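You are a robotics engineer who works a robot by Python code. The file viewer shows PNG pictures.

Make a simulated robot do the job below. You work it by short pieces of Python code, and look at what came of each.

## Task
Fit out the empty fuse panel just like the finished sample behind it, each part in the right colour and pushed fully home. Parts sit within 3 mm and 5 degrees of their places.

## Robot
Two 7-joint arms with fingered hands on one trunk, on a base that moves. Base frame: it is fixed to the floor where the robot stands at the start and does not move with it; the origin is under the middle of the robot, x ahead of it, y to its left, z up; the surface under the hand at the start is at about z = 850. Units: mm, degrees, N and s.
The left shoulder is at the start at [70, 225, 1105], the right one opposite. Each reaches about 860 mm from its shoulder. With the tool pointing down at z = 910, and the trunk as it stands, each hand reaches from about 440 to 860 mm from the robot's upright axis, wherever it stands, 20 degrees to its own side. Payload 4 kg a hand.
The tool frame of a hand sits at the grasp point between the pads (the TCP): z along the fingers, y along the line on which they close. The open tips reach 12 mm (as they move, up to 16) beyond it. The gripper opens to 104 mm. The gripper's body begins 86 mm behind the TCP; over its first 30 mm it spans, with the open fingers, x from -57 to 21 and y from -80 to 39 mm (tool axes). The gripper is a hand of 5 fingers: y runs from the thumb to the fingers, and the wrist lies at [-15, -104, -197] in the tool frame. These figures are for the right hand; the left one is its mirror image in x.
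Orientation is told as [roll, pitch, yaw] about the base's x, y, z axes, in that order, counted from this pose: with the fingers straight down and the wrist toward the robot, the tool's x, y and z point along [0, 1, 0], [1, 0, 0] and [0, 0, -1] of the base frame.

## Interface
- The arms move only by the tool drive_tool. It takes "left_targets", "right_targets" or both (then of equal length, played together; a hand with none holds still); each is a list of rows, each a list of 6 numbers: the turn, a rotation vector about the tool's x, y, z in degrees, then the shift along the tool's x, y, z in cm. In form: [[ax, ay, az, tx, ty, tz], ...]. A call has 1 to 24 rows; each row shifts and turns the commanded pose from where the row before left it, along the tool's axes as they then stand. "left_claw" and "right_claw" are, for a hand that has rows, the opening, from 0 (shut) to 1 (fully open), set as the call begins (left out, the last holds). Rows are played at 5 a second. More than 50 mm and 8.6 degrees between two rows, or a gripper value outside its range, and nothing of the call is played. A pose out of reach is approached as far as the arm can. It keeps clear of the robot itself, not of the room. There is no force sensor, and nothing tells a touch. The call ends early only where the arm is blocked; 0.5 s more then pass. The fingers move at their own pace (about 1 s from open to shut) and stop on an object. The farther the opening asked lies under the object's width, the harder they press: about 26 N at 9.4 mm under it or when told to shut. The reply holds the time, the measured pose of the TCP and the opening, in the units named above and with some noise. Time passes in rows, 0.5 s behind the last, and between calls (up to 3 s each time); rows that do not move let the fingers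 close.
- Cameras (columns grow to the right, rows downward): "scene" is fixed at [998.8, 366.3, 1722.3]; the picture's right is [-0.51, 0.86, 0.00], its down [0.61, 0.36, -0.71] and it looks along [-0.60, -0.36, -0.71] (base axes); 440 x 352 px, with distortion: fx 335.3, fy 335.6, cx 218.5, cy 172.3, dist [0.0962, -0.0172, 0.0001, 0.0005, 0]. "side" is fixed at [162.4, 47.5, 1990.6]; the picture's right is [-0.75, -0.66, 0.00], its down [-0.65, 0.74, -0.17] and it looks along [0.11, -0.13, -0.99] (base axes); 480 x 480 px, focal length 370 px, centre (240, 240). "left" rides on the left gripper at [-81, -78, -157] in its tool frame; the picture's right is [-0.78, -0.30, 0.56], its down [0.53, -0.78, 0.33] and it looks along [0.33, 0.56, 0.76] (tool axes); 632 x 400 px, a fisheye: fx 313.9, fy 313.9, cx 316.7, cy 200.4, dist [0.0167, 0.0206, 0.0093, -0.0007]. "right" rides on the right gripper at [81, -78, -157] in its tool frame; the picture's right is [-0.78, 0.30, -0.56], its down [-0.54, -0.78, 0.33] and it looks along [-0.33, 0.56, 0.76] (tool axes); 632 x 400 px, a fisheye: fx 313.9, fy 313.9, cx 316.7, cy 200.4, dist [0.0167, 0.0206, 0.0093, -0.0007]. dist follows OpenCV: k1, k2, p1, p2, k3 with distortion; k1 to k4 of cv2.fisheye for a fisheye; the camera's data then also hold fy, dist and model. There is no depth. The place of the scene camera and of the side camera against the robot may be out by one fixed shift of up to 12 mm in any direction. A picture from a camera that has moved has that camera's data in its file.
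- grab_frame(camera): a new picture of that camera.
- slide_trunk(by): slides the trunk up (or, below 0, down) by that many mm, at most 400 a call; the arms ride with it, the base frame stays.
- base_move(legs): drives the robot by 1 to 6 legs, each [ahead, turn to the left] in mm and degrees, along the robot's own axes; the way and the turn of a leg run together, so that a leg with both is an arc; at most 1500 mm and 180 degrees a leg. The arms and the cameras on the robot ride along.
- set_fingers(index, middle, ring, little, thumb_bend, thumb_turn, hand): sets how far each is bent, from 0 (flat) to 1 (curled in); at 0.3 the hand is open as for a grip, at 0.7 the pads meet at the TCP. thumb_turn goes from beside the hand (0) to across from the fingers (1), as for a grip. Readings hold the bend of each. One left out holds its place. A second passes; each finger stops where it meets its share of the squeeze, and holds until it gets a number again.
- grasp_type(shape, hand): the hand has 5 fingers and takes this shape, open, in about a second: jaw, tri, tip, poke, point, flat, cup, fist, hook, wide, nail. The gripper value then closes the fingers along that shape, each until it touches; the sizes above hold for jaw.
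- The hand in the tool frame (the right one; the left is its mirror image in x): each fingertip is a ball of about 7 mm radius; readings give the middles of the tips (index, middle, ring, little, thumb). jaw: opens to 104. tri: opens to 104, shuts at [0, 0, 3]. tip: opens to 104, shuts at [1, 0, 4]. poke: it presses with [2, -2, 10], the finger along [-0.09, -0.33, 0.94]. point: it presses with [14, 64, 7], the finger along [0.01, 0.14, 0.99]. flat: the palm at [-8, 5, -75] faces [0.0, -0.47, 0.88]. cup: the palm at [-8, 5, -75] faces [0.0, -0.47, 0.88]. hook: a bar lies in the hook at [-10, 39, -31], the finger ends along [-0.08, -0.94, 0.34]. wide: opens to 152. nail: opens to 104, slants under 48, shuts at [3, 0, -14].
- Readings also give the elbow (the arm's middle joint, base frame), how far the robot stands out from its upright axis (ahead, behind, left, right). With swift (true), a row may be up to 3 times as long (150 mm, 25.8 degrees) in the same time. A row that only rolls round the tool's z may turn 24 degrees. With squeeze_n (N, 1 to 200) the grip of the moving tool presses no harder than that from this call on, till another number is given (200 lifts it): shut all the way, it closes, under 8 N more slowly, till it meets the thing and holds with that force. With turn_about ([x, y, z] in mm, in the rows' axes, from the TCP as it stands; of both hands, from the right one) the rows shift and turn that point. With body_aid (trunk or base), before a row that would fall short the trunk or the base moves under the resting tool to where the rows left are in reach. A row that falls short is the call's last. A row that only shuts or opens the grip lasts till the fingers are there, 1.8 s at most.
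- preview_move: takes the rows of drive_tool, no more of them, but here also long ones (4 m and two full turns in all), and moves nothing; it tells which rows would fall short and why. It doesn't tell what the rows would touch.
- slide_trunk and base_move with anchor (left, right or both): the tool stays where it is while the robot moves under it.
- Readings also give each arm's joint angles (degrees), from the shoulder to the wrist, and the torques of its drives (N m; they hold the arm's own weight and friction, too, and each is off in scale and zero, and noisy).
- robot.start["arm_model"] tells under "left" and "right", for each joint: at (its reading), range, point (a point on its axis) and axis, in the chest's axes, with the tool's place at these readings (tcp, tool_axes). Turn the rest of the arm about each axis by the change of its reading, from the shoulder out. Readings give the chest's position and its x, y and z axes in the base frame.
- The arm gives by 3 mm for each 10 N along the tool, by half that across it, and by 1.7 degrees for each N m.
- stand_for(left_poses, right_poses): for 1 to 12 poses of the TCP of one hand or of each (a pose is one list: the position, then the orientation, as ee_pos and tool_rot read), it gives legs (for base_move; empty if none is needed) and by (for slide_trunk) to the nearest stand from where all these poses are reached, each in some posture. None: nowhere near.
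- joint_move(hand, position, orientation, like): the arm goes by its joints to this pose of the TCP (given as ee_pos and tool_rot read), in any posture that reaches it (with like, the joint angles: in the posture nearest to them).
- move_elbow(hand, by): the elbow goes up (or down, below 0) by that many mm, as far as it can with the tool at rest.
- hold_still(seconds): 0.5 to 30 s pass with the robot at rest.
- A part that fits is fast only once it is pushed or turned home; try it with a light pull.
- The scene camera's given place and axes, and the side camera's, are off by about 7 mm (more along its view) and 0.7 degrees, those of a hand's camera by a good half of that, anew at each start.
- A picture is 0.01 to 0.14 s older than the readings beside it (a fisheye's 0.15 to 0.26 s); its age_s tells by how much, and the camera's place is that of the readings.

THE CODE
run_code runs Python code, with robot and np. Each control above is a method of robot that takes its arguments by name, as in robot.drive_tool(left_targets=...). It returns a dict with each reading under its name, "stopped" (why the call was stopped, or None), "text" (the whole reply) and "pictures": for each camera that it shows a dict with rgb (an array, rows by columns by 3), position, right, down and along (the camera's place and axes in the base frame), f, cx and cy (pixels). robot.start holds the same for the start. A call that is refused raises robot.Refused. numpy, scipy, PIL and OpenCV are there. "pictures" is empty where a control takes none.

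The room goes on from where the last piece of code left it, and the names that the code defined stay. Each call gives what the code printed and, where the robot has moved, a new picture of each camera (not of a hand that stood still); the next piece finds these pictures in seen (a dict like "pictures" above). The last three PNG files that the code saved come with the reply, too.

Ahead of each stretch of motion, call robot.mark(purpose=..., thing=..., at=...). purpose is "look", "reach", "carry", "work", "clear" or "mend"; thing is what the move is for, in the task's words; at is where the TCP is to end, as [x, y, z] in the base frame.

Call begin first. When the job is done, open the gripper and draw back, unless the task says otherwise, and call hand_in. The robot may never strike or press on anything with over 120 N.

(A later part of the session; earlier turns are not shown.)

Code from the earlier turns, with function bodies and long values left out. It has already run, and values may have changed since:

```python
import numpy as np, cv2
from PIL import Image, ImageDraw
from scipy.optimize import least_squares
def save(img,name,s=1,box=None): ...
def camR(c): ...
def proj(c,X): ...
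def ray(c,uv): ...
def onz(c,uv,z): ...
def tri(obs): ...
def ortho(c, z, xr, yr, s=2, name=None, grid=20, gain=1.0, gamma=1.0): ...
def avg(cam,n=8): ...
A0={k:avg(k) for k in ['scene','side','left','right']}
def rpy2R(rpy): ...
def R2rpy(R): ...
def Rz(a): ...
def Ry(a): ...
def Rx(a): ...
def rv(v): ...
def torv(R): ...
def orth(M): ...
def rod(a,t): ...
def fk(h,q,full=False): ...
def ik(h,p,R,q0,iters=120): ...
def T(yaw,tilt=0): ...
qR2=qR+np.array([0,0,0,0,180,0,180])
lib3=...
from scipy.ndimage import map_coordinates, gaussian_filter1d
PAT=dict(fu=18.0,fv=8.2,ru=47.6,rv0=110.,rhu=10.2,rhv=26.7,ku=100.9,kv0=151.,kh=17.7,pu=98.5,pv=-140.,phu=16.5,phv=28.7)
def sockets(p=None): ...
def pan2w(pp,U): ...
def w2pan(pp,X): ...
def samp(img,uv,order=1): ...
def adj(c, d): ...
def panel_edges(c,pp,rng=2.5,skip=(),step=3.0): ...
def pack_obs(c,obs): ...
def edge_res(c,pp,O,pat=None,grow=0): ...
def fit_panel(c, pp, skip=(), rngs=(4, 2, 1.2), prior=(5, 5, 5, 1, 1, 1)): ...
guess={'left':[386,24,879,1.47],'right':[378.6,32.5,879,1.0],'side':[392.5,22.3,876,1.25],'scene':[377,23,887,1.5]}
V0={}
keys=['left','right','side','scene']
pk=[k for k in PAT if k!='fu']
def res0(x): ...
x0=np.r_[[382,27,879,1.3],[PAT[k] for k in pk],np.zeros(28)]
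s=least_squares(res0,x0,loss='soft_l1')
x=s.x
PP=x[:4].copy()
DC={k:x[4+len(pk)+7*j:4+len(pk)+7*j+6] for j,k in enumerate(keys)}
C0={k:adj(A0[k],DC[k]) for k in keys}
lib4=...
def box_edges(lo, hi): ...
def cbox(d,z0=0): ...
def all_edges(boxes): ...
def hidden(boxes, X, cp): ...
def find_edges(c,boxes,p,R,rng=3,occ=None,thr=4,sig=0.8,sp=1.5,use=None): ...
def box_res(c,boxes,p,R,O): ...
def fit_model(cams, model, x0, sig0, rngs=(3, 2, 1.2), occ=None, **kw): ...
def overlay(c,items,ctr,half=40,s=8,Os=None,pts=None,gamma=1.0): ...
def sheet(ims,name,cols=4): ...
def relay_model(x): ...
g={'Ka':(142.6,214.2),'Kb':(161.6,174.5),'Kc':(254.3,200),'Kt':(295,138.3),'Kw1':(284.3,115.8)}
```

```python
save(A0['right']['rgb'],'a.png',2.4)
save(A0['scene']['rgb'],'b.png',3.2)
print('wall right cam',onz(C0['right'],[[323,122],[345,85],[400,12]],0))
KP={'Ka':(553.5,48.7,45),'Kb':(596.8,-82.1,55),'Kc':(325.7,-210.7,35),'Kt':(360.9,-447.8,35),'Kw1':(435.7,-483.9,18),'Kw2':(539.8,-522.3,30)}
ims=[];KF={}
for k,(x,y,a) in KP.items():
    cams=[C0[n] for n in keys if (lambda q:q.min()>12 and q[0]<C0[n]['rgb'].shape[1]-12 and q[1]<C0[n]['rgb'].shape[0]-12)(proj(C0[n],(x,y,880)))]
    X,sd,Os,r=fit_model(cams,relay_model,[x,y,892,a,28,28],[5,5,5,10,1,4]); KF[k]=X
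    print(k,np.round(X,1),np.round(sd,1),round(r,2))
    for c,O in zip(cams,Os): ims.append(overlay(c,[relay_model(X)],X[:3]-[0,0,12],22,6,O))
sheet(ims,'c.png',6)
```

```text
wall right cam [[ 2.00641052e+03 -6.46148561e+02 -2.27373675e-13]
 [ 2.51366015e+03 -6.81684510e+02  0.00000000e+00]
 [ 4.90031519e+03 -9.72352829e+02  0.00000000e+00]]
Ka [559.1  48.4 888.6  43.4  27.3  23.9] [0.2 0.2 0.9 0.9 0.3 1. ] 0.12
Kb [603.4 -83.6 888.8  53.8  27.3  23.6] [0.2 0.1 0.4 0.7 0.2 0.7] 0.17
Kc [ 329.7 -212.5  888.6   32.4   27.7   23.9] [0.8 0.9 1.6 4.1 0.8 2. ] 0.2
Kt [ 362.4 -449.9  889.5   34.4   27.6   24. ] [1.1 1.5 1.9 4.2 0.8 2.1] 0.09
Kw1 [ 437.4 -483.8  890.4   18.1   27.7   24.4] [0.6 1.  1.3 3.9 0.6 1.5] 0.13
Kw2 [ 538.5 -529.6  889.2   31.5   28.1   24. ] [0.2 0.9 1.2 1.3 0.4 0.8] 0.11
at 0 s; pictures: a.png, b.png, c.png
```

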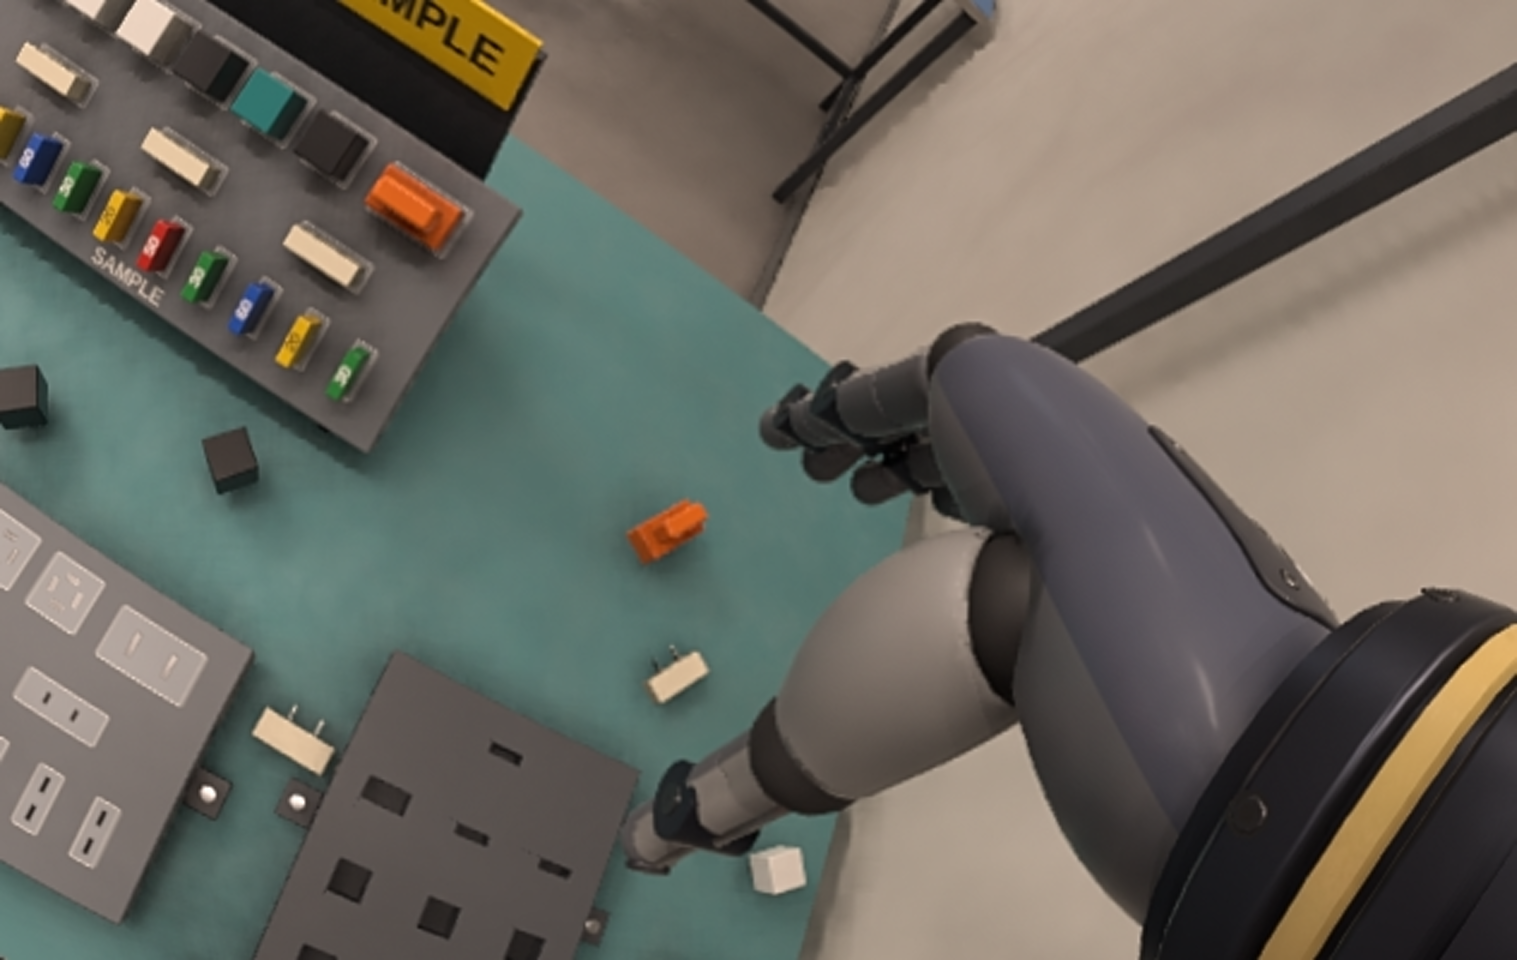

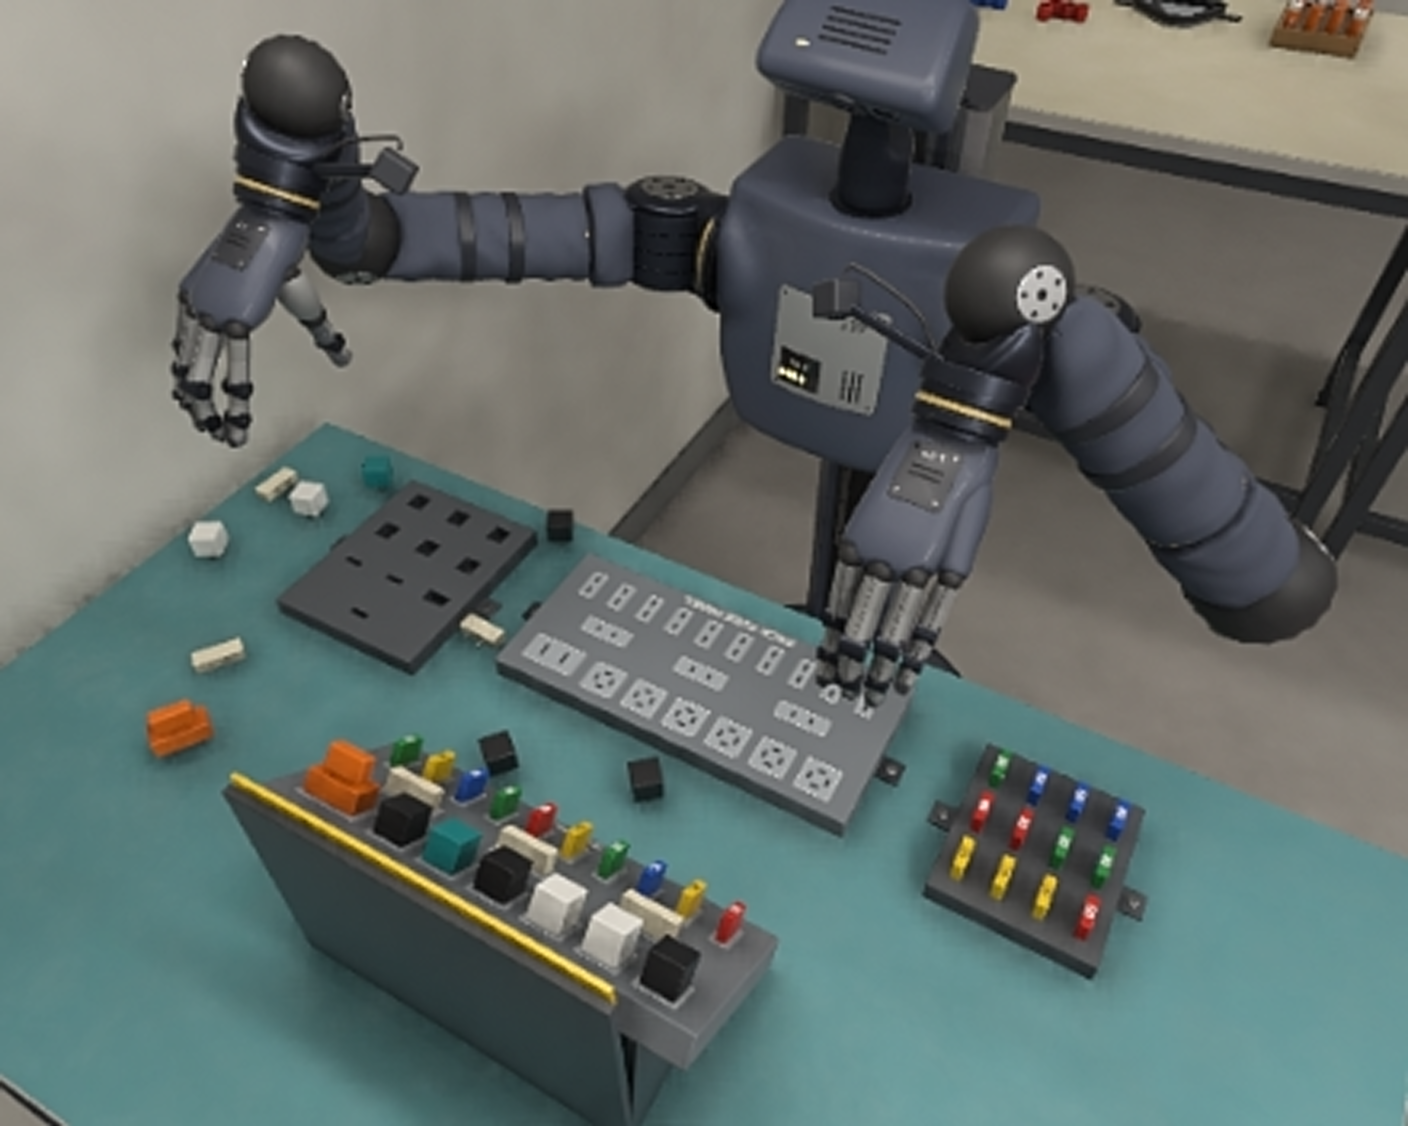

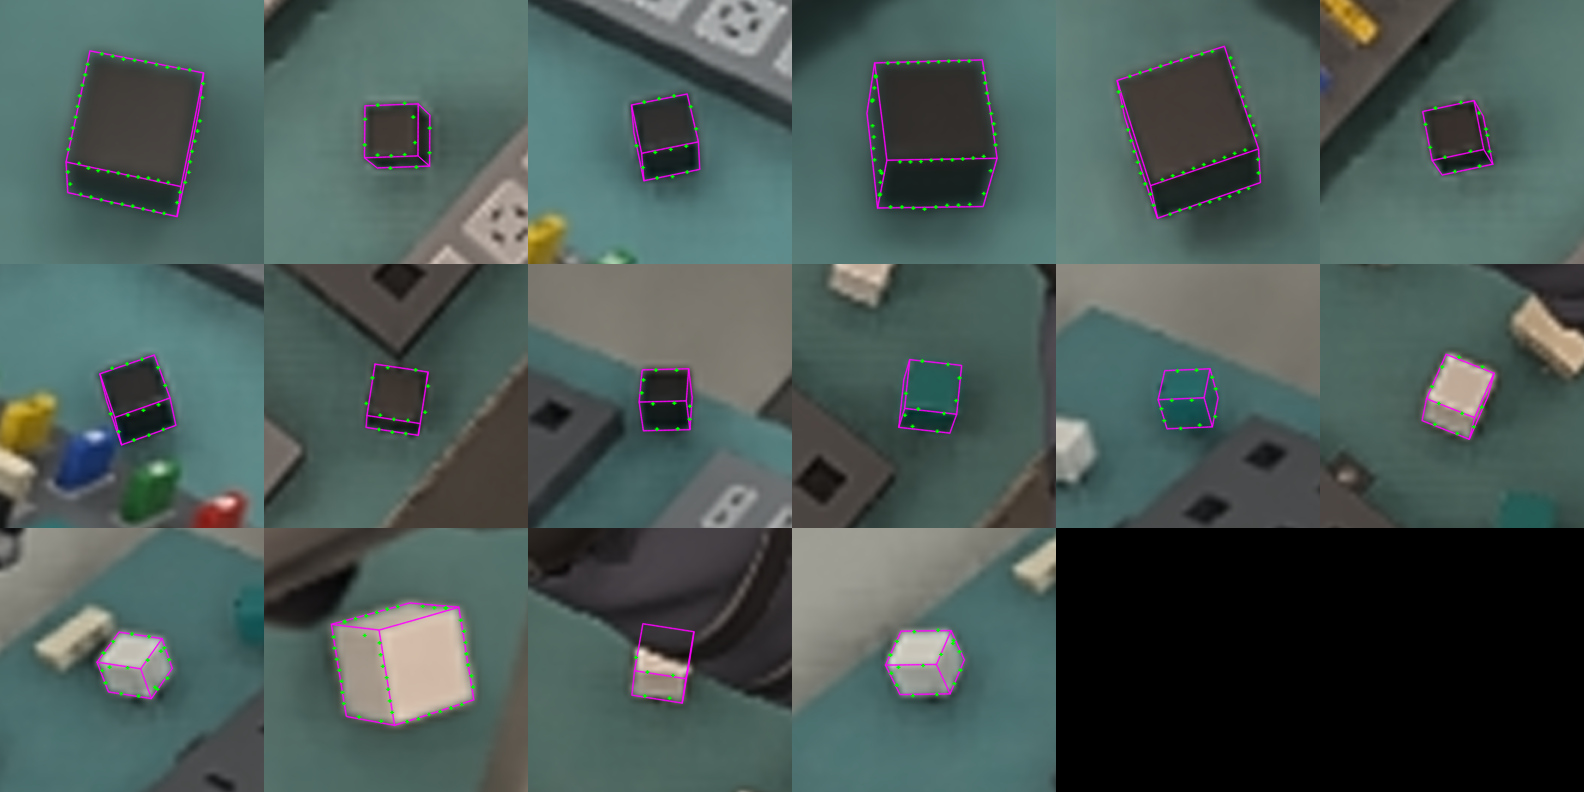

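```python
def inview(c,X,m=12):
    q=proj(c,X); return q.min()>m and q[0]<c['rgb'].shape[1]-m and q[1]<c['rgb'].shape[0]-m
ims=[]
# resistors lying: frame x = pin direction, y = long axis, origin at the middle of the upper face
def lying_model(x): return [cbox((x[4],x[5],x[6]),-x[6])],np.array(x[:3]),Rz(x[3])
RF={}
for k,g,ns in [('R1',(484.5,-201.5,866,-1.5),['right','side','scene']),('R2',(641,-410,866,55),['right','scene']),('R3',(425,-553,866,90),['side','scene'])]:
    cams=[C0[n] for n in ns]
    X,sd,Os,r=fit_model(cams,lying_model,[*g,18,46,13],[5,5,4,10,1,1,1]); RF[k]=X
    print(k,np.round(X,1),np.round(sd,1),round(r,2))
    for c,O in zip(cams,Os): ims.append(overlay(c,[lying_model(X)],X[:3],22,6,O))
def plug_model(x): return [cbox((x[4],x[5],x[6])),cbox((x[7],x[8],x[9]),x[6])],np.array(x[:3]),Rz(x[3])
cams=[C0[n] for n in ['right','side','scene']]
X,sd,Os,r=fit_model(cams,plug_model,[729,-357,866,57,26,50,18,12,34,20],[6,6,4,10,2,2,4,3,4,5],rngs=(3,3,2,1.2)); PF=X
print('plug',np.round(X,1),np.round(sd,1),round(r,2))
for c,O in zip(cams,Os): ims.append(overlay(c,[plug_model(X)],X[:3]+[0,0,20],22,6,O))
sheet(ims,'a.png',5)
ortho(C0['side'],898,(350,550),(260,480),5,'b.png',grid=10)
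ortho(C0['scene'],898,(350,550),(260,480),5,'c.png',grid=10)
```

```text
R1 [ 483.9 -201.2  865.3   -2.    18.1   46.1   12.7] [0.1 0.2 0.8 0.5 0.2 0.4 1. ] 0.08
R2 [ 641.1 -410.6  863.7   55.7   18.4   46.5   12.1] [0.4 0.4 0.8 0.8 0.3 0.6 0.9] 0.11
R3 [ 425.  -551.   866.2   89.4   18.4   46.    12.6] [1.  1.4 1.8 2.9 0.7 0.9 0.9] 0.27
plug [ 728.5 -355.   866.3   58.4   25.1   49.    16.5   13.8   35.4   22.2] [0.3 0.3 0.7 0.8 0.4 0.8 0.8 0.5 0.9 0.7] 0.18
at 0 s; pictures: a.png, b.png, c.png
```

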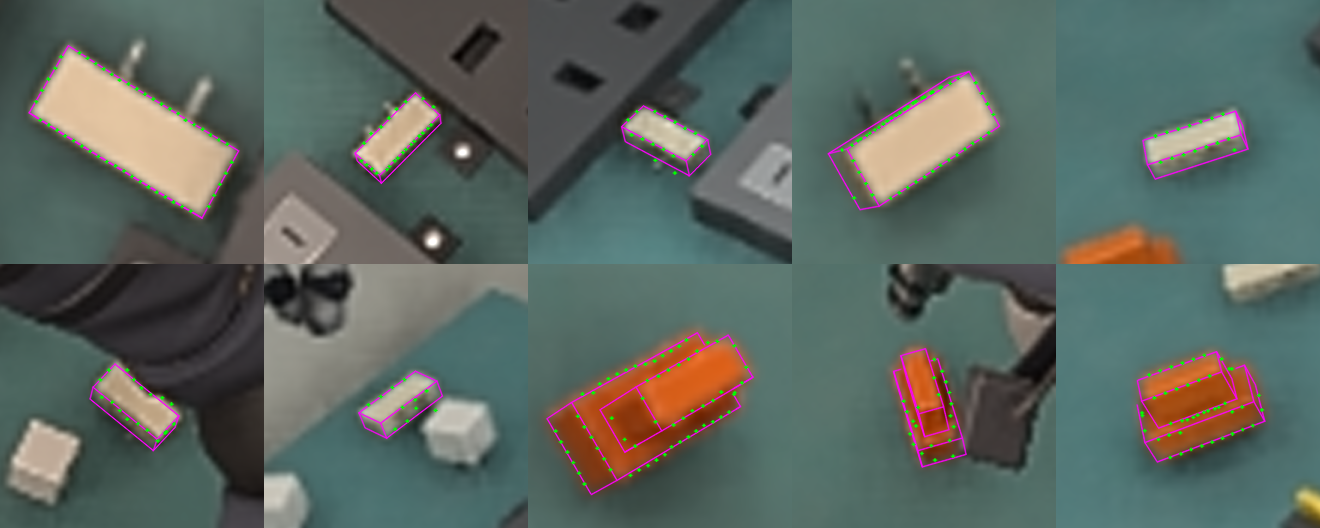

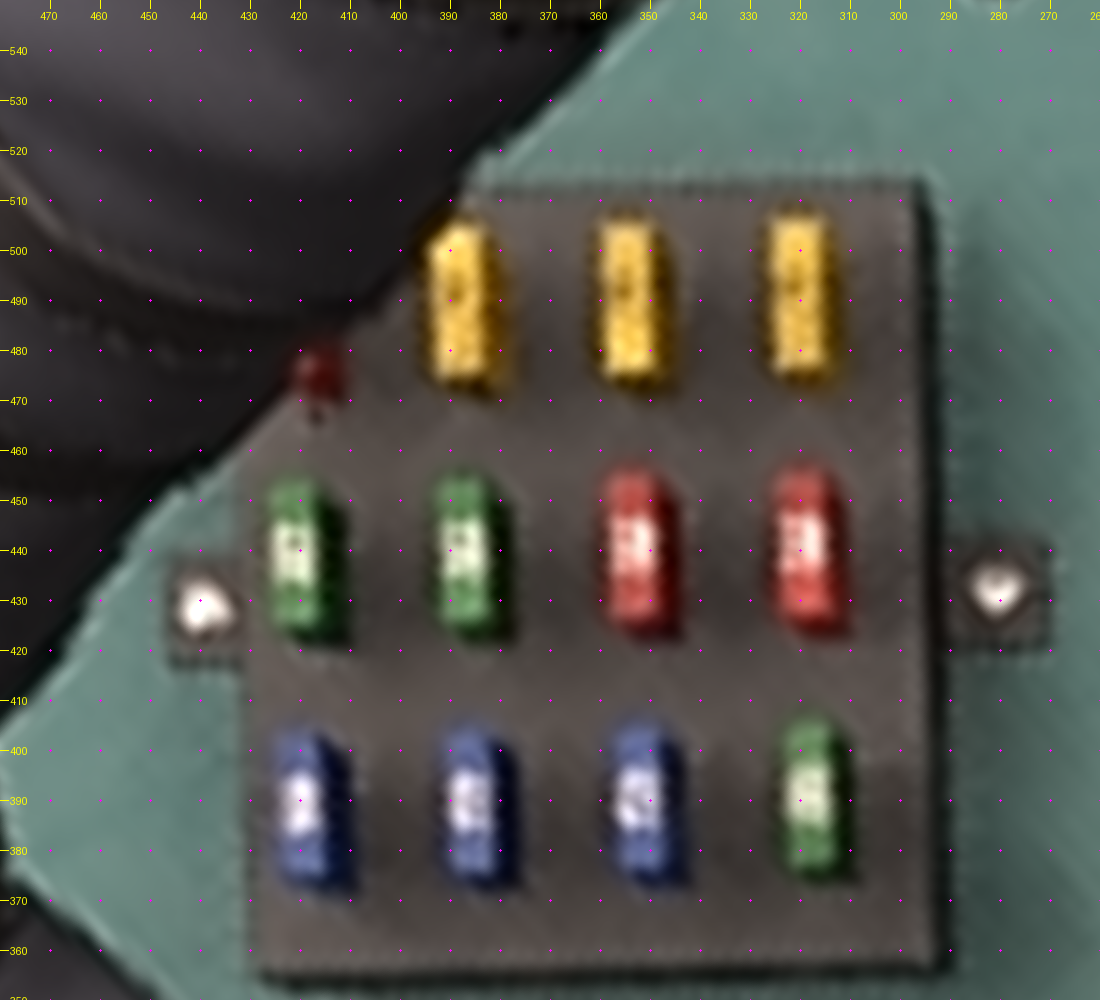

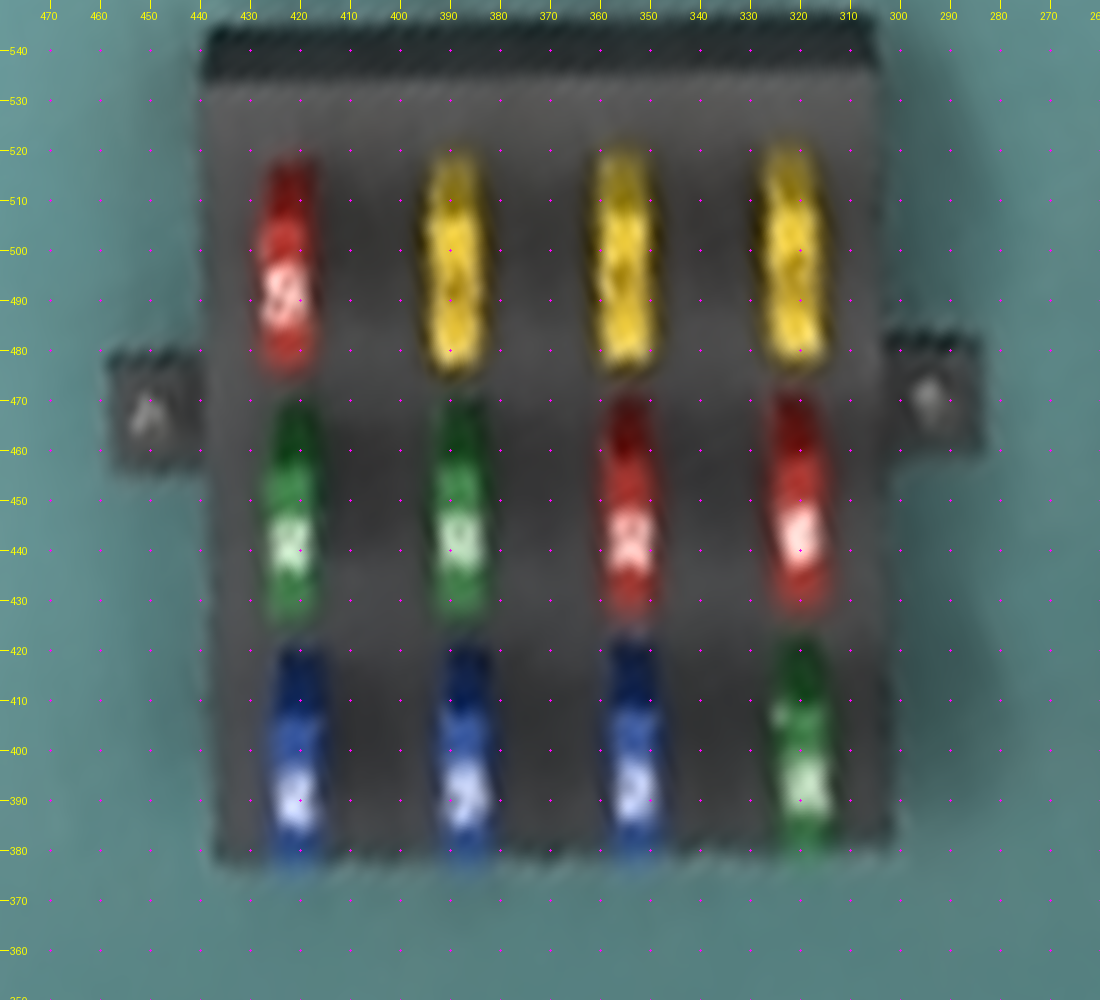

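```python
r=robot.preview_move(left_targets=[[0,0,8,0,4,0],[0,0,0,0,0,2]])
print(r)
def fuse_model(x): return [cbox((x[4],x[5],x[6]),-x[6])],np.array(x[:3]),Rz(x[3])
def tray_pos(t,i,j): return np.array(t[:3])+Rz(t[3])@np.array([t[4]*i,t[5]*j,0])
ims=[];FF={}
for i in range(3):
  for j in range(4):
    g=tray_pos([391,319,899.5,1.24,50,34],i,j)
    ns=['scene']+(['side'] if (i,j) not in [(2,3),(2,2)] else [])+(['left'] if i==1 or (i,j)==(2,0) else [])
    cams=[C0[n] for n in ns]
    X,sd,Os,r=fit_model(cams,fuse_model,[*g,1.24,29,9,21],[3,3,2,1,1,.5,2],rngs=(2,1.5,1.2)); FF[i,j]=X
    print(i,j,np.round(X,1),np.round(sd,1),round(r,2))
    if i==1:
        for c,O in zip(cams,Os): ims.append(overlay(c,[fuse_model(X)],X[:3]-[0,0,8],20,6,O))
sheet(ims,'a.png',6)
```

```text
{'stopped': None, 'text': 'every row is in reach\nleft fingertips at the last pose, as now bent (base frame): [[618.0, 206.0, 1143.0], [621.0, 222.0, 1142.0], [624.0, 239.0, 1146.0], [623.0, 254.0, 1165.0], [503.0, 228.0, 1144.0]]', 'every row is in reach': '', 'left fingertips at the last pose, as now bent (base frame)': [[618.0, 206.0, 1143.0], [621.0, 222.0, 1142.0], [624.0, 239.0, 1146.0], [623.0, 254.0, 1165.0], [503.0, 228.0, 1144.0]], 'pictures': {}}
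0 0 [391.  317.9 899.    1.2  29.    8.9  21.7] [3.  0.6 1.8 1.  1.  0.4 1.9] 0.17
0 1 [390.3 352.2 898.5   1.3  29.    9.   21.7] [3.  0.5 1.7 1.  1.  0.4 1.8] 0.18
0 2 [389.5 386.2 898.3   1.3  29.    9.   21.3] [3.  0.6 1.8 1.  1.  0.4 1.7] 0.14
0 3 [388.8 420.1 898.4   1.3  29.    8.9  21. ] [3.  0.7 1.8 1.  1.  0.4 1.7] 0.14
1 0 [442.3 318.9 897.9   1.4  28.9   9.4  18.7] [0.3 0.5 1.3 0.8 0.6 0.3 0.8] 0.14
1 1 [441.3 353.3 896.9   1.5  28.7   9.6  18.7] [0.4 0.6 1.2 0.8 0.6 0.3 0.8] 0.18
1 2 [440.4 387.2 896.9   1.5  28.1   9.6  19.6] [0.5 0.5 1.  0.9 0.7 0.3 0.8] 0.2
1 3 [438.5 421.3 896.1   1.2  29.    9.1  19.5] [0.7 0.6 1.1 0.9 1.  0.4 0.9] 0.18
2 0 [492.5 320.7 897.2   1.2  28.7   9.5  17.4] [0.5 0.4 1.1 0.8 0.7 0.3 1. ] 0.15
2 1 [490.2 354.8 898.4   1.3  29.    9.1  21.1] [3.  0.4 1.6 1.  1.  0.4 1.9] 0.11
2 2 [489.5 389.2 899.5   1.3  29.    9.   21. ] [3.  0.5 2.  1.  1.  0.4 2. ] 0.12
2 3 [488.8 423.1 899.5   1.2  29.    8.8  20.8] [3.  0.6 2.  1.  1.  0.5 2. ] 0.22
at 0 s; pictures: scene, side, a.png
```

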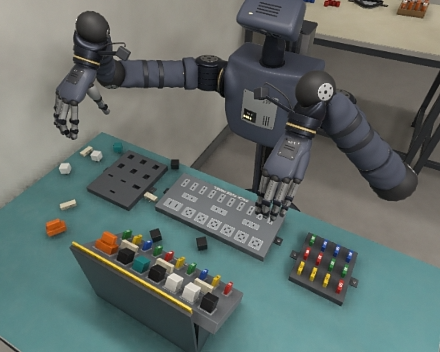

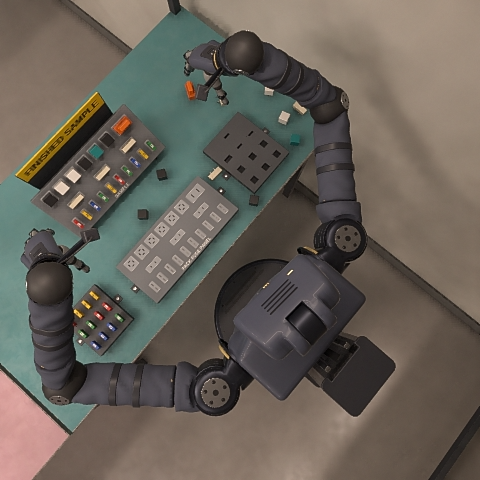

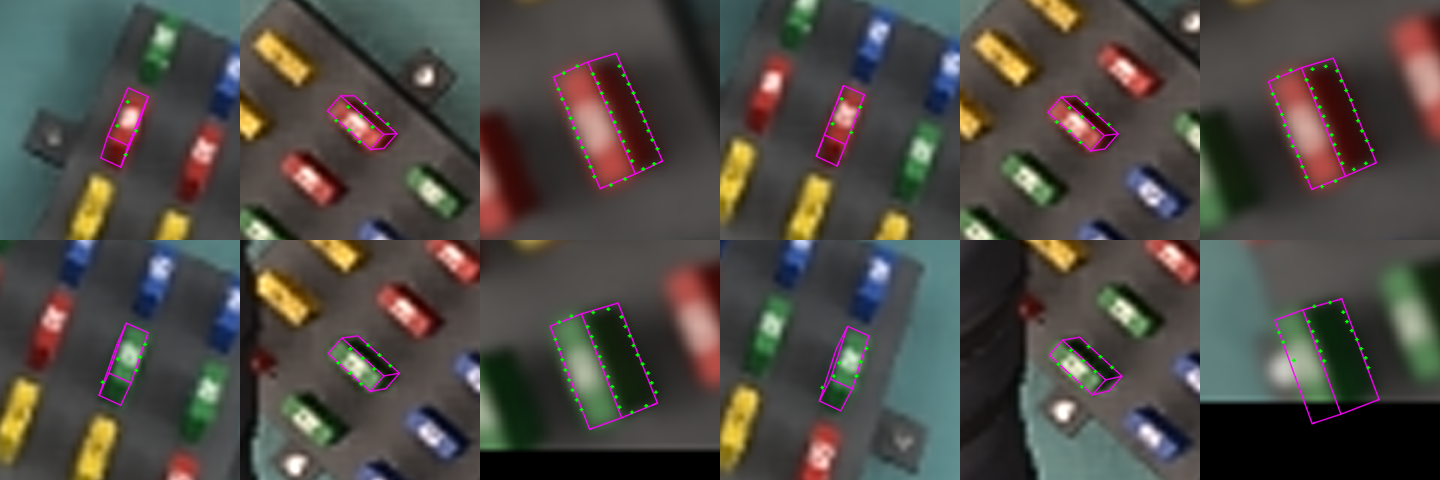

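```python
SK=sockets()
def sockw(n): return pan2w(PP,SK[n][:2])
tk=[('Ka',(559,48,885),T(43.4)),('Ka-',(559,48,885),T(-46.6)),('Kb',(603,-84,885),T(53.8)),('Kb-',(603,-84,885),T(-36.2)),('Kc',(330,-212,885),T(32.4)),('Kc+',(330,-212,885),T(122.4)),('Kt',(362,-450,885),T(34.4)),('Kt-',(362,-450,885),T(-55.6)),('Kw1',(437,-484,885),T(18)),('Kw2',(538,-530,885),T(31.5)),('Kw2-',(538,-530,885),T(-58.5)),('P',(728,-355,900),T(58.4,-20)),
('K0',sockw('K0')+[0,0,40],T(1.24)),('K1',sockw('K1')+[0,0,40],T(1.24)),('K3',sockw('K3')+[0,0,40],T(1.24)),('K5',sockw('K5')+[0,0,40],T(1.24)),('Pp',sockw('P')+[0,0,50],T(1.24,-20)),
('R0p',sockw('R0')+[0,0,15],T(91.24,-58)),('R1p',sockw('R1')+[0,0,15],T(91.24,-58)),('R2p',sockw('R2')+[0,0,15],T(91.24,-58)),('R2',(641,-410,862),T(-34.3,32)),('R3',(425,-551,862),T(0,0)),('R1',(484,-201,862),T(-2,0)),('Rx',(610,-230,862),T(0,32))]
for dz in (0,70,140):
  print('dz',dz)
  for n,p,R in tk:
    q,e,m,el=ik('right',np.array(p)-np.array([-0.7,0,1105+dz]),R,qR2,80)
    w=np.array(p)+R@[-15,-104,-197]
    print('  ',n,np.round(q),'X' if e>2 else int(m),'elbow',np.round(el+[0,0,1105+dz]),'wrist',np.round(w))
```

```text
dz 0
   Ka [ 75.  20. -74.  94.  59. -68.  29.] 42 elbow [ 377. -317. 1027.] wrist [ 494.  -34. 1082.]
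   Ka- [ 102.   -6. -110.   76.   77.  -95.  127.] 17 elbow [ 391. -173. 1166.] wrist [ 477.  113. 1082.]
   Kb [ 70.  34. -64.  88.  76. -67.  -5.] 48 elbow [ 340. -392. 1015.] wrist [ 554. -177. 1082.]
   Kb- [  98.   19. -104.   90.   62.  -90.  110.] 25 elbow [ 386. -313. 1143.] wrist [ 510.  -35. 1082.]
   Kc [ 46.  89. -53. 144.  61. -57.  39.] X elbow [  94. -555. 1098.] wrist [ 250. -280. 1082.]
   Kc+ [ 59.  68. -59. 124. 116. -85. -69.] 20 elbow [ 196. -524. 1042.] wrist [ 398. -292. 1082.]
   Kt [ 71. 110. -81. 117. 114. -47. -37.] 26 elbow [ -20. -541. 1140.] wrist [ 285. -521. 1082.]
   Kt- [ 48. 100. -57. 138.  51. -85. 101.] 5 elbow [  45. -553. 1142.] wrist [ 291. -373. 1082.]
   Kw1 [ 55. 101. -64. 108. 102. -43. -15.] 36 elbow [  38. -552. 1138.] wrist [ 343. -530. 1082.]
   Kw2 [ 51.  75. -43.  73. 103. -67. -42.] 48 elbow [ 153. -541. 1056.] wrist [ 457. -597. 1082.]
   Kw2- [ 70.  74. -70.  95.  49. -85.  80.] 30 elbow [ 174. -537. 1075.] wrist [ 471. -449. 1082.]
   P [ 72.  40. -52.  53.  84. -65. -62.] 49 elbow [ 323. -427. 1037.] wrist [ 628. -416. 1090.]
   K0 [100. -11. -98.  86.  64. -85.  98.] 11 elbow [ 385. -143. 1159.] wrist [ 376.  165. 1115.]
   K1 [102.  -3. -99.  95.  64. -84. 101.] 19 elbow [ 392. -186. 1170.] wrist [ 377.  119. 1115.]
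   K3 [ 103.   13. -101.  110.   62.  -83.  100.] 31 elbow [ 389. -278. 1173.] wrist [ 379.   27. 1115.]
   K5 [ 99.  30. -98. 121.  58. -84.  93.] 23 elbow [ 362. -373. 1151.] wrist [ 381.  -65. 1115.]
   Pp [ 112.   26. -111.  121.   65.  -90.   88.] 23 elbow [ 355. -352. 1215.] wrist [ 378.  -58. 1118.]
   R0p [ 67.   9. -92. 123.   6. -75.   4.] 20 elbow [ 372. -260.  976.] wrist [ 271.   33. 1010.]
   R1p [ 59.  31. -84. 138.   7. -68.  -4.] 6 elbow [ 321. -380.  957.] wrist [ 273.  -77. 1010.]
   R2p [ 49.  57. -72. 144.  14. -50. -14.] X elbow [ 220. -492.  981.] wrist [ 276. -187. 1010.]
   R2 [ 47.  66. -48.  90.  58. -47.  69.] 54 elbow [ 187. -521. 1015.] wrist [ 489. -448. 1021.]
   R3 [ 54. 104. -70. 104.  94. -36.   1.] 40 elbow [  24. -550. 1147.] wrist [ 321. -566. 1059.]
   R1 [ 70.  58. -77. 129.  44. -81.  73.] 15 elbow [ 251. -495. 1045.] wrist [ 380. -212. 1059.]
   Rx [ 49.  55. -47.  95.  73. -52.  40.] 48 elbow [ 231. -486.  982.] wrist [ 506. -347. 1021.]
dz 70
   Ka [ 65.  19. -74.  92.  51. -64.  27.] 41 elbow [ 362. -314. 1048.] wrist [ 494.  -34. 1082.]
   Ka- [  90.   -6. -107.   73.   65.  -96.  128.] 17 elbow [ 396. -174. 1169.] wrist [ 477.  113. 1082.]
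   Kb [ 62.  33. -63.  86.  71. -61.  -9.] 53 elbow [ 328. -387. 1047.] wrist [ 554. -177. 1082.]
   Kb- [  85.   19. -100.   88.   50.  -90.  110.] 24 elbow [ 387. -313. 1145.] wrist [ 510.  -35. 1082.]
   Kc [ 35.  84. -61. 144.  40. -51.  44.] X elbow [ 106. -552. 1140.] wrist [ 250. -280. 1082.]
   Kc+ [ 48.  66. -59. 121. 108. -80. -75.] 22 elbow [ 188. -520. 1083.] wrist [ 398. -292. 1082.]
   Kt [ 62. 107. -86. 115. 114. -34. -44.] 28 elbow [   4. -547. 1212.] wrist [ 285. -521. 1082.]
   Kt- [ 44.  96. -68. 135.  38. -79. 108.] 8 elbow [  65. -555. 1191.] wrist [ 291. -373. 1082.]
   Kw1 [ 46.  98. -68. 105. 100. -32. -16.] 38 elbow [  56. -554. 1199.] wrist [ 343. -530. 1082.]
   Kw2 [ 42.  73. -42.  71. 104. -59. -47.] 55 elbow [ 154. -537. 1103.] wrist [ 457. -597. 1082.]
   Kw2- [ 58.  72. -66.  93.  43. -78.  84.] 37 elbow [ 175. -534. 1120.] wrist [ 471. -449. 1082.]
   P [ 66.  39. -51.  50.  84. -59. -67.] 48 elbow [ 318. -420. 1076.] wrist [ 628. -416. 1090.]
   K0 [ 87. -11. -97.  85.  50. -87.  98.] 12 elbow [ 389. -143. 1154.] wrist [ 376.  165. 1115.]
   K1 [ 89.  -3. -99.  94.  51. -86. 101.] 19 elbow [ 398. -187. 1166.] wrist [ 377.  119. 1115.]
   K3 [  89.   13. -100.  109.   49.  -86.  100.] 29 elbow [ 396. -279. 1168.] wrist [ 379.   27. 1115.]
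   K5 [ 84.  30. -96. 120.  45. -86.  92.] 24 elbow [ 364. -374. 1145.] wrist [ 381.  -65. 1115.]
   Pp [ 100.   26. -111.  120.   53.  -92.   91.] 23 elbow [ 372. -351. 1220.] wrist [ 378.  -58. 1118.]
   R0p [ 53.  11. -92. 118.  -5. -68.  -0.] 26 elbow [ 331. -271.  978.] wrist [ 271.   33. 1010.]
   R1p [ 47.  33. -86. 131.  -5. -60.  -6.] 12 elbow [ 282. -387.  980.] wrist [ 273.  -77. 1010.]
   R2p [ 39.  56. -76. 138.  -1. -43. -10.] 5 elbow [ 199. -488. 1022.] wrist [ 276. -187. 1010.]
   R2 [ 42.  63. -50.  85.  53. -39.  70.] 59 elbow [ 188. -512. 1062.] wrist [ 489. -448. 1021.]
   R3 [ 44. 100. -72. 101.  90. -25.   3.] 43 elbow [  48. -553. 1206.] wrist [ 321. -566. 1059.]
   R1 [ 55.  56. -73. 125.  32. -77.  72.] 18 elbow [ 237. -488. 1064.] wrist [ 380. -212. 1059.]
   Rx [ 43.  53. -50.  91.  71. -43.  36.] 53 elbow [ 224. -478. 1029.] wrist [ 506. -347. 1021.]
dz 140
   Ka [ 57.  18. -74.  87.  44. -58.  24.] 40 elbow [ 343. -306. 1078.] wrist [ 494.  -34. 1082.]
   Ka- [  76.   -6. -101.   68.   50.  -97.  125.] 17 elbow [ 385. -172. 1162.] wrist [ 477.  113. 1082.]
   Kb [ 56.  31. -64.  81.  68. -55. -13.] 53 elbow [ 317. -377. 1087.] wrist [ 554. -177. 1082.]
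   Kb- [ 71.  18. -92.  83.  37. -90. 106.] 24 elbow [ 372. -307. 1139.] wrist [ 510.  -35. 1082.]
   Kc [ 26.  78. -66. 141.  24. -46.  47.] 2 elbow [ 114. -545. 1173.] wrist [ 250. -280. 1082.]
   Kc+ [ 40.  63. -61. 116. 100. -75. -81.] 28 elbow [ 183. -511. 1124.] wrist [ 398. -292. 1082.]
   Kt [ 54. 100. -91. 110. 119. -23. -52.] 34 elbow [  38. -553. 1268.] wrist [ 285. -521. 1082.]
   Kt- [ 36.  89. -72. 129.  27. -75. 115.] 14 elbow [  88. -555. 1230.] wrist [ 291. -373. 1082.]
   Kw1 [ 37.  92. -69. 100.  99. -23. -19.] 43 elbow [  79. -555. 1245.] wrist [ 343. -530. 1082.]
   Kw2 [ 35.  68. -40.  65. 104. -54. -53.] 59 elbow [ 161. -525. 1142.] wrist [ 457. -597. 1082.]
   Kw2- [ 49.  68. -65.  88.  38. -71.  88.] 43 elbow [ 180. -525. 1161.] wrist [ 471. -449. 1082.]
   P [ 61.  35. -50.  43.  85. -54. -74.] 40 elbow [ 320. -402. 1120.] wrist [ 628. -416. 1090.]
   K0 [ 72. -11. -95.  81.  35. -88.  94.] 12 elbow [ 374. -145. 1143.] wrist [ 376.  165. 1115.]
   K1 [ 74.  -3. -97.  90.  37. -88.  96.] 20 elbow [ 385. -190. 1150.] wrist [ 377.  119. 1115.]
   K3 [ 73.  13. -96. 105.  34. -88.  95.] 27 elbow [ 381. -282. 1149.] wrist [ 379.   27. 1115.]
   K5 [ 67.  30. -90. 116.  30. -86.  87.] 28 elbow [ 342. -373. 1130.] wrist [ 381.  -65. 1115.]
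   Pp [  84.   26. -108.  116.   39.  -94.   89.] 21 elbow [ 372. -355. 1210.] wrist [ 378.  -58. 1118.]
   R0p [ 43.  13. -92. 110. -15. -59.  -1.] 34 elbow [ 292. -278. 1006.] wrist [ 271.   33. 1010.]
   R1p [ 38.  33. -87. 122. -16. -51.  -4.] 21 elbow [ 249. -387. 1020.] wrist [ 273.  -77. 1010.]
   R2p [ 31.  53. -78. 128. -15. -35.  -4.] 15 elbow [ 182. -479. 1065.] wrist [ 276. -187. 1010.]
   R2 [ 37.  58. -52.  77.  50. -30.  70.] 66 elbow [ 194. -497. 1104.] wrist [ 489. -448. 1021.]
   R3 [ 35.  93. -73.  95.  85. -16.   7.] 49 elbow [  75. -556. 1248.] wrist [ 321. -566. 1059.]
   R1 [ 43.  53. -71. 119.  22. -71.  71.] 25 elbow [ 221. -477. 1093.] wrist [ 380. -212. 1059.]
   Rx [ 39.  49. -53.  83.  72. -35.  30.] 60 elbow [ 223. -464. 1075.] wrist [ 506. -347. 1021.]
at 0 s; pictures: none, as the robot has not moved
```

```python
lib5 = r'''
def ease(s): s=np.clip(s,0,1); return s*s*(3-2*s)
def to_rows(p,R,poses):
    rows=[]
    for q,Q in poses:
        rows.append([*map(float,torv(R.T@Q)),*map(float,R.T@(q-p)/10)]); p,R=q,Q
    return rows
def resample(P,Rs,v=45,w=8,v0=None,v1=None,acc=14):
    # dense path -> rows; steps grow and shrink at the ends
    P=np.asarray(P); dp=np.linalg.norm(np.diff(P,axis=0),axis=1); dr=np.array([np.linalg.norm(torv(a.T@b)) for a,b in zip(Rs[:-1],Rs[1:])])
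    ds=np.maximum(dp,dr*v/w)+1e-9; s=np.r_[0,np.cumsum(ds)]; sm=(s[1:]+s[:-1])/2
    vv=np.full(len(ds),float(v))
    if v0: vv=np.minimum(vv,np.sqrt(v0**2+2*acc*sm))
    if v1: vv=np.minimum(vv,np.sqrt(v1**2+2*acc*(s[-1]-sm)))
    t=np.r_[0,np.cumsum(ds/vv)]; n=max(1,int(np.ceil(t[-1]-1e-6))); out=[]
    for k in range(1,n+1):
        f=np.interp(t[-1]*k/n,t,np.arange(len(P))); i=min(int(f),len(P)-2); a=f-i
        out.append((P[i]*(1-a)+P[i+1]*a,Rs[i]@rv(torv(Rs[i].T@Rs[i+1])*a)))
    return out
def blend(pts,rad=40,n=12):
    pts=[np.asarray(p,float) for p in pts]; out=[pts[0]]
    for i in range(1,len(pts)-1):
        a,b,c=pts[i-1:i+2]; la=np.linalg.norm(b-a); lc=np.linalg.norm(c-b)
        if la<1e-6 or lc<1e-6: out.append(b); continue
        r=rad[i-1] if np.ndim(rad) else rad
        A=b+(a-b)/la*min(r,la*0.5); C=b+(c-b)/lc*min(r,lc*0.5)
        out+= [(1-t)**2*A+2*t*(1-t)*b+t*t*C for t in np.linspace(0,1,n)]
    out.append(pts[-1]); out=np.array(out); s=np.r_[0,np.cumsum(np.linalg.norm(np.diff(out,axis=0),axis=1)+1e-9)]
    ss=np.linspace(0,s[-1],161); return np.stack([np.interp(ss,s,out[:,k]) for k in range(3)],1)
def plan(h,pts,R1=None,turn=(0.0,1.0),rad=40,start=None,Rfun=None,**kw):
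    p,R=start or CMD[h]; R1=R if R1 is None else R1
    P=blend([p]+list(pts),rad); f=np.clip((np.linspace(0,1,len(P))-turn[0])/(turn[1]-turn[0]),0,1); f=0.5*f+0.5*ease(f)
    d=torv(R.T@R1); Rs=[Rfun(a) if Rfun else R@rv(d*a) for a in f]
    kw.setdefault('v0',8); kw.setdefault('v1',6)
    return resample(P,Rs,**kw)
def line(h,p1,R1=None,step=5,start=None):
    p,R=start or CMD[h]; R1=R if R1 is None else R1; d=torv(R.T@R1); p1=np.asarray(p1,float)
    n=max(1,int(np.ceil(max(np.linalg.norm(p1-p)/step,np.linalg.norm(d)/6)-1e-6)))
    return [(p+(p1-p)*k/n,R@rv(d*k/n)) for k in range(1,n+1)]
def show(r,h):
    p=np.array(r[h+'_ee_pos']); R=rpy2R(r[h+'_tool_rot'])
    print(h,'t',r['t'],'stop',r['stopped'],'pos',p,'d',np.round(p-CMD[h][0],1),'dR',np.round(torv(R@CMD[h][1].T),1),'open',r[h+'_opening'],'q',np.round(r[h+'_joint angles']),'chest',r['chest position'][2])
def drive(h,poses,claw=None,sq=None,quiet=False,check=True):
    global LAST
    while poses:
        n=len(poses) if len(poses)<=24 else min(24,(len(poses)+1)//2)
        part,poses=poses[:n],poses[n:]
        kw={h+'_targets':to_rows(*CMD[h],part)}
        if check and len(part)>3:
            pv=robot.preview_move(**kw)
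            if not pv['text'].startswith('every row is in reach'): raise RuntimeError(pv['text'])
        if claw is not None: kw[h+'_claw']=float(np.clip(claw/104,0,1))
        if sq is not None: kw['squeeze_n']=sq
        r=robot.drive_tool(**kw); CMD[h]=part[-1]; LAST=r; LOG.append((h,CMD[h],{k:v for k,v in r.items() if k!='pictures'}))
        if not quiet or r['stopped']: show(r,h)
        if r['stopped']: print(r['text']); raise RuntimeError('stopped')
        claw=None; sq=None
    return r
def hold(h,claw=None,sq=None,n=1,**kw): return drive(h,[CMD[h]]*n,claw,sq,**kw)
def mark(purpose,thing,at): robot.mark(purpose=purpose,thing=thing,at=[float(round(a,1)) for a in at])
def snap(cam,n=4):
    acc=[robot.grab_frame(camera=cam)['pictures'][cam] for i in range(n)]
    c=dict(acc[-1]); c['rgb']=np.mean([a['rgb'].astype(np.float32) for a in acc],0)
    c['sd']=np.std([a['position'] for a in acc],0)
    for k in ['position','right','down','along']: c[k]=np.mean([a[k] for a in acc],0)
    if cam in CMD: c['cmd']=CMD[cam]
    return c
'''
exec(lib5); open('lib5.py','w').write(lib5)
LOG=[]
CMD={'left':(np.array([520.,220,1166.5]),T(0)),'right':(np.array([550.6,-284,1179.5]),T(0))}
hov=np.array([559,48.4,945.]); mark('reach','black relay',hov)
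r=robot.slide_trunk(by=130); print(r['text'])
for h in CMD: CMD[h]=(CMD[h][0]+[0,0,130],CMD[h][1])
r=robot.grasp_type(shape='tri',hand='right'); print(r['right_bend'],r['right_fingertips'],r['right_opening'])
r=robot.joint_move(hand='right',position=hov.tolist(),orientation=[0,0,43.4],like=[62,18,-74,90,46,-62,26])
CMD['right']=(hov,T(43.4)); print(r['text']); LAST=r
```

```text
t: 2.2
left_ee_pos: [521.5, 220.1, 1296.5]
left_tool_rot: [0.0, -0.1, 0.0]
left_opening: 103.5
left_shape: jaw
left_bend: [0.3, 0.3, 0.3, 0.3, 0.3, 0.97]
left_fingertips: [[-5.9, 57.8, 3.2], [11.4, 58.7, 4.5], [27.8, 60.3, -0.2], [43.7, 57.2, -18.4], [-0.3, -58.9, 2.6]]
left_joint angles: [94.3, 40.8, -44.9, 102.4, 68.9, -115.2, 47.0]
left_joint torques: [15.65, -1.63, 7.01, -1.6, -0.62, 0.66, 0.07]
left_elbow: [325.7, 431.0, 1268.0]
right_ee_pos: [552.0, -285.2, 1308.8]
right_tool_rot: [0.0, 0.0, -0.1]
right_opening: 103.5
right_shape: jaw
right_bend: [0.3, 0.3, 0.3, 0.3, 0.3, 0.97]
right_fingertips: [[5.5, 58.5, 2.8], [-11.7, 59.7, 3.5], [-27.7, 59.2, -0.3], [-42.3, 56.2, -19.4], [0.7, -58.8, 2.5]]
right_joint angles: [97.5, 46.7, -48.4, 92.7, -110.0, 109.0, -144.7]
right_joint torques: [14.23, -1.61, 4.84, -0.66, -0.22, -0.54, -0.17]
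right_elbow: [307.2, -456.3, 1278.8]
trunk travel left (down, up): [-730.0, 210.0]
robot x, y, heading: [-1.7, 0.7, 0.1]
stands out: [629.0, 270.0, 511.0, 535.0]
chest position: [0.5, 0.2, 1235.5]
chest axes: [[1.0, 0.0, -0.0004], [0.0, 1.0, 0.0], [0.0004, 0.0, 1.0]]
[0.31, 0.3, 0.92, 0.92, 0.3, 0.97] [[8.7, 57.8, 2.4], [-8.9, 58.8, 4.8], [-24.6, -8.6, -49.7], [-36.6, -8.1, -56.5], [0.6, -60.2, 1.1]] 101.9
t: 8.9
left_ee_pos: [521.9, 220.0, 1296.9]
left_tool_rot: [0.0, -0.1, -0.1]
left_opening: 103.5
left_shape: jaw
left_bend: [0.3, 0.3, 0.3, 0.3, 0.3, 0.97]
left_fingertips: [[-5.9, 57.8, 3.2], [11.4, 58.7, 4.5], [27.8, 60.3, -0.2], [43.7, 57.2, -18.4], [-0.3, -58.9, 2.6]]
left_joint angles: [94.3, 40.7, -44.9, 102.3, 68.9, -115.3, 47.0]
left_joint torques: [15.47, -2.19, 7.11, -1.49, -0.76, 0.78, 0.03]
left_elbow: [323.7, 430.3, 1267.4]
right_ee_pos: [558.6, 48.1, 944.8]
right_tool_rot: [0.0, 0.0, 43.3]
right_opening: 101.9
right_shape: tri
right_bend: [0.31, 0.3, 0.95, 0.96, 0.3, 0.97]
right_fingertips: [[8.7, 57.8, 2.4], [-8.9, 58.8, 4.8], [-25.0, -7.9, -55.4], [-36.1, -7.9, -62.0], [0.6, -60.2, 1.1]]
right_joint angles: [63.0, 18.2, -70.7, 92.1, 48.9, -66.3, 25.7]
right_joint torques: [15.27, -1.24, 6.39, 2.57, -0.05, 0.76, -0.08]
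right_elbow: [358.7, -309.9, 1095.6]
trunk travel left (down, up): [-730.0, 210.0]
robot x, y, heading: [-1.7, 0.7, 0.1]
stands out: [627.0, 270.0, 511.0, 381.0]
chest position: [0.2, 0.4, 1235.8]
chest axes: [[1.0, 0.0, -0.0002], [0.0, 1.0, -0.0002], [0.0002, 0.0002, 1.0]]
at 9 s; pictures: scene, right, left, side
```

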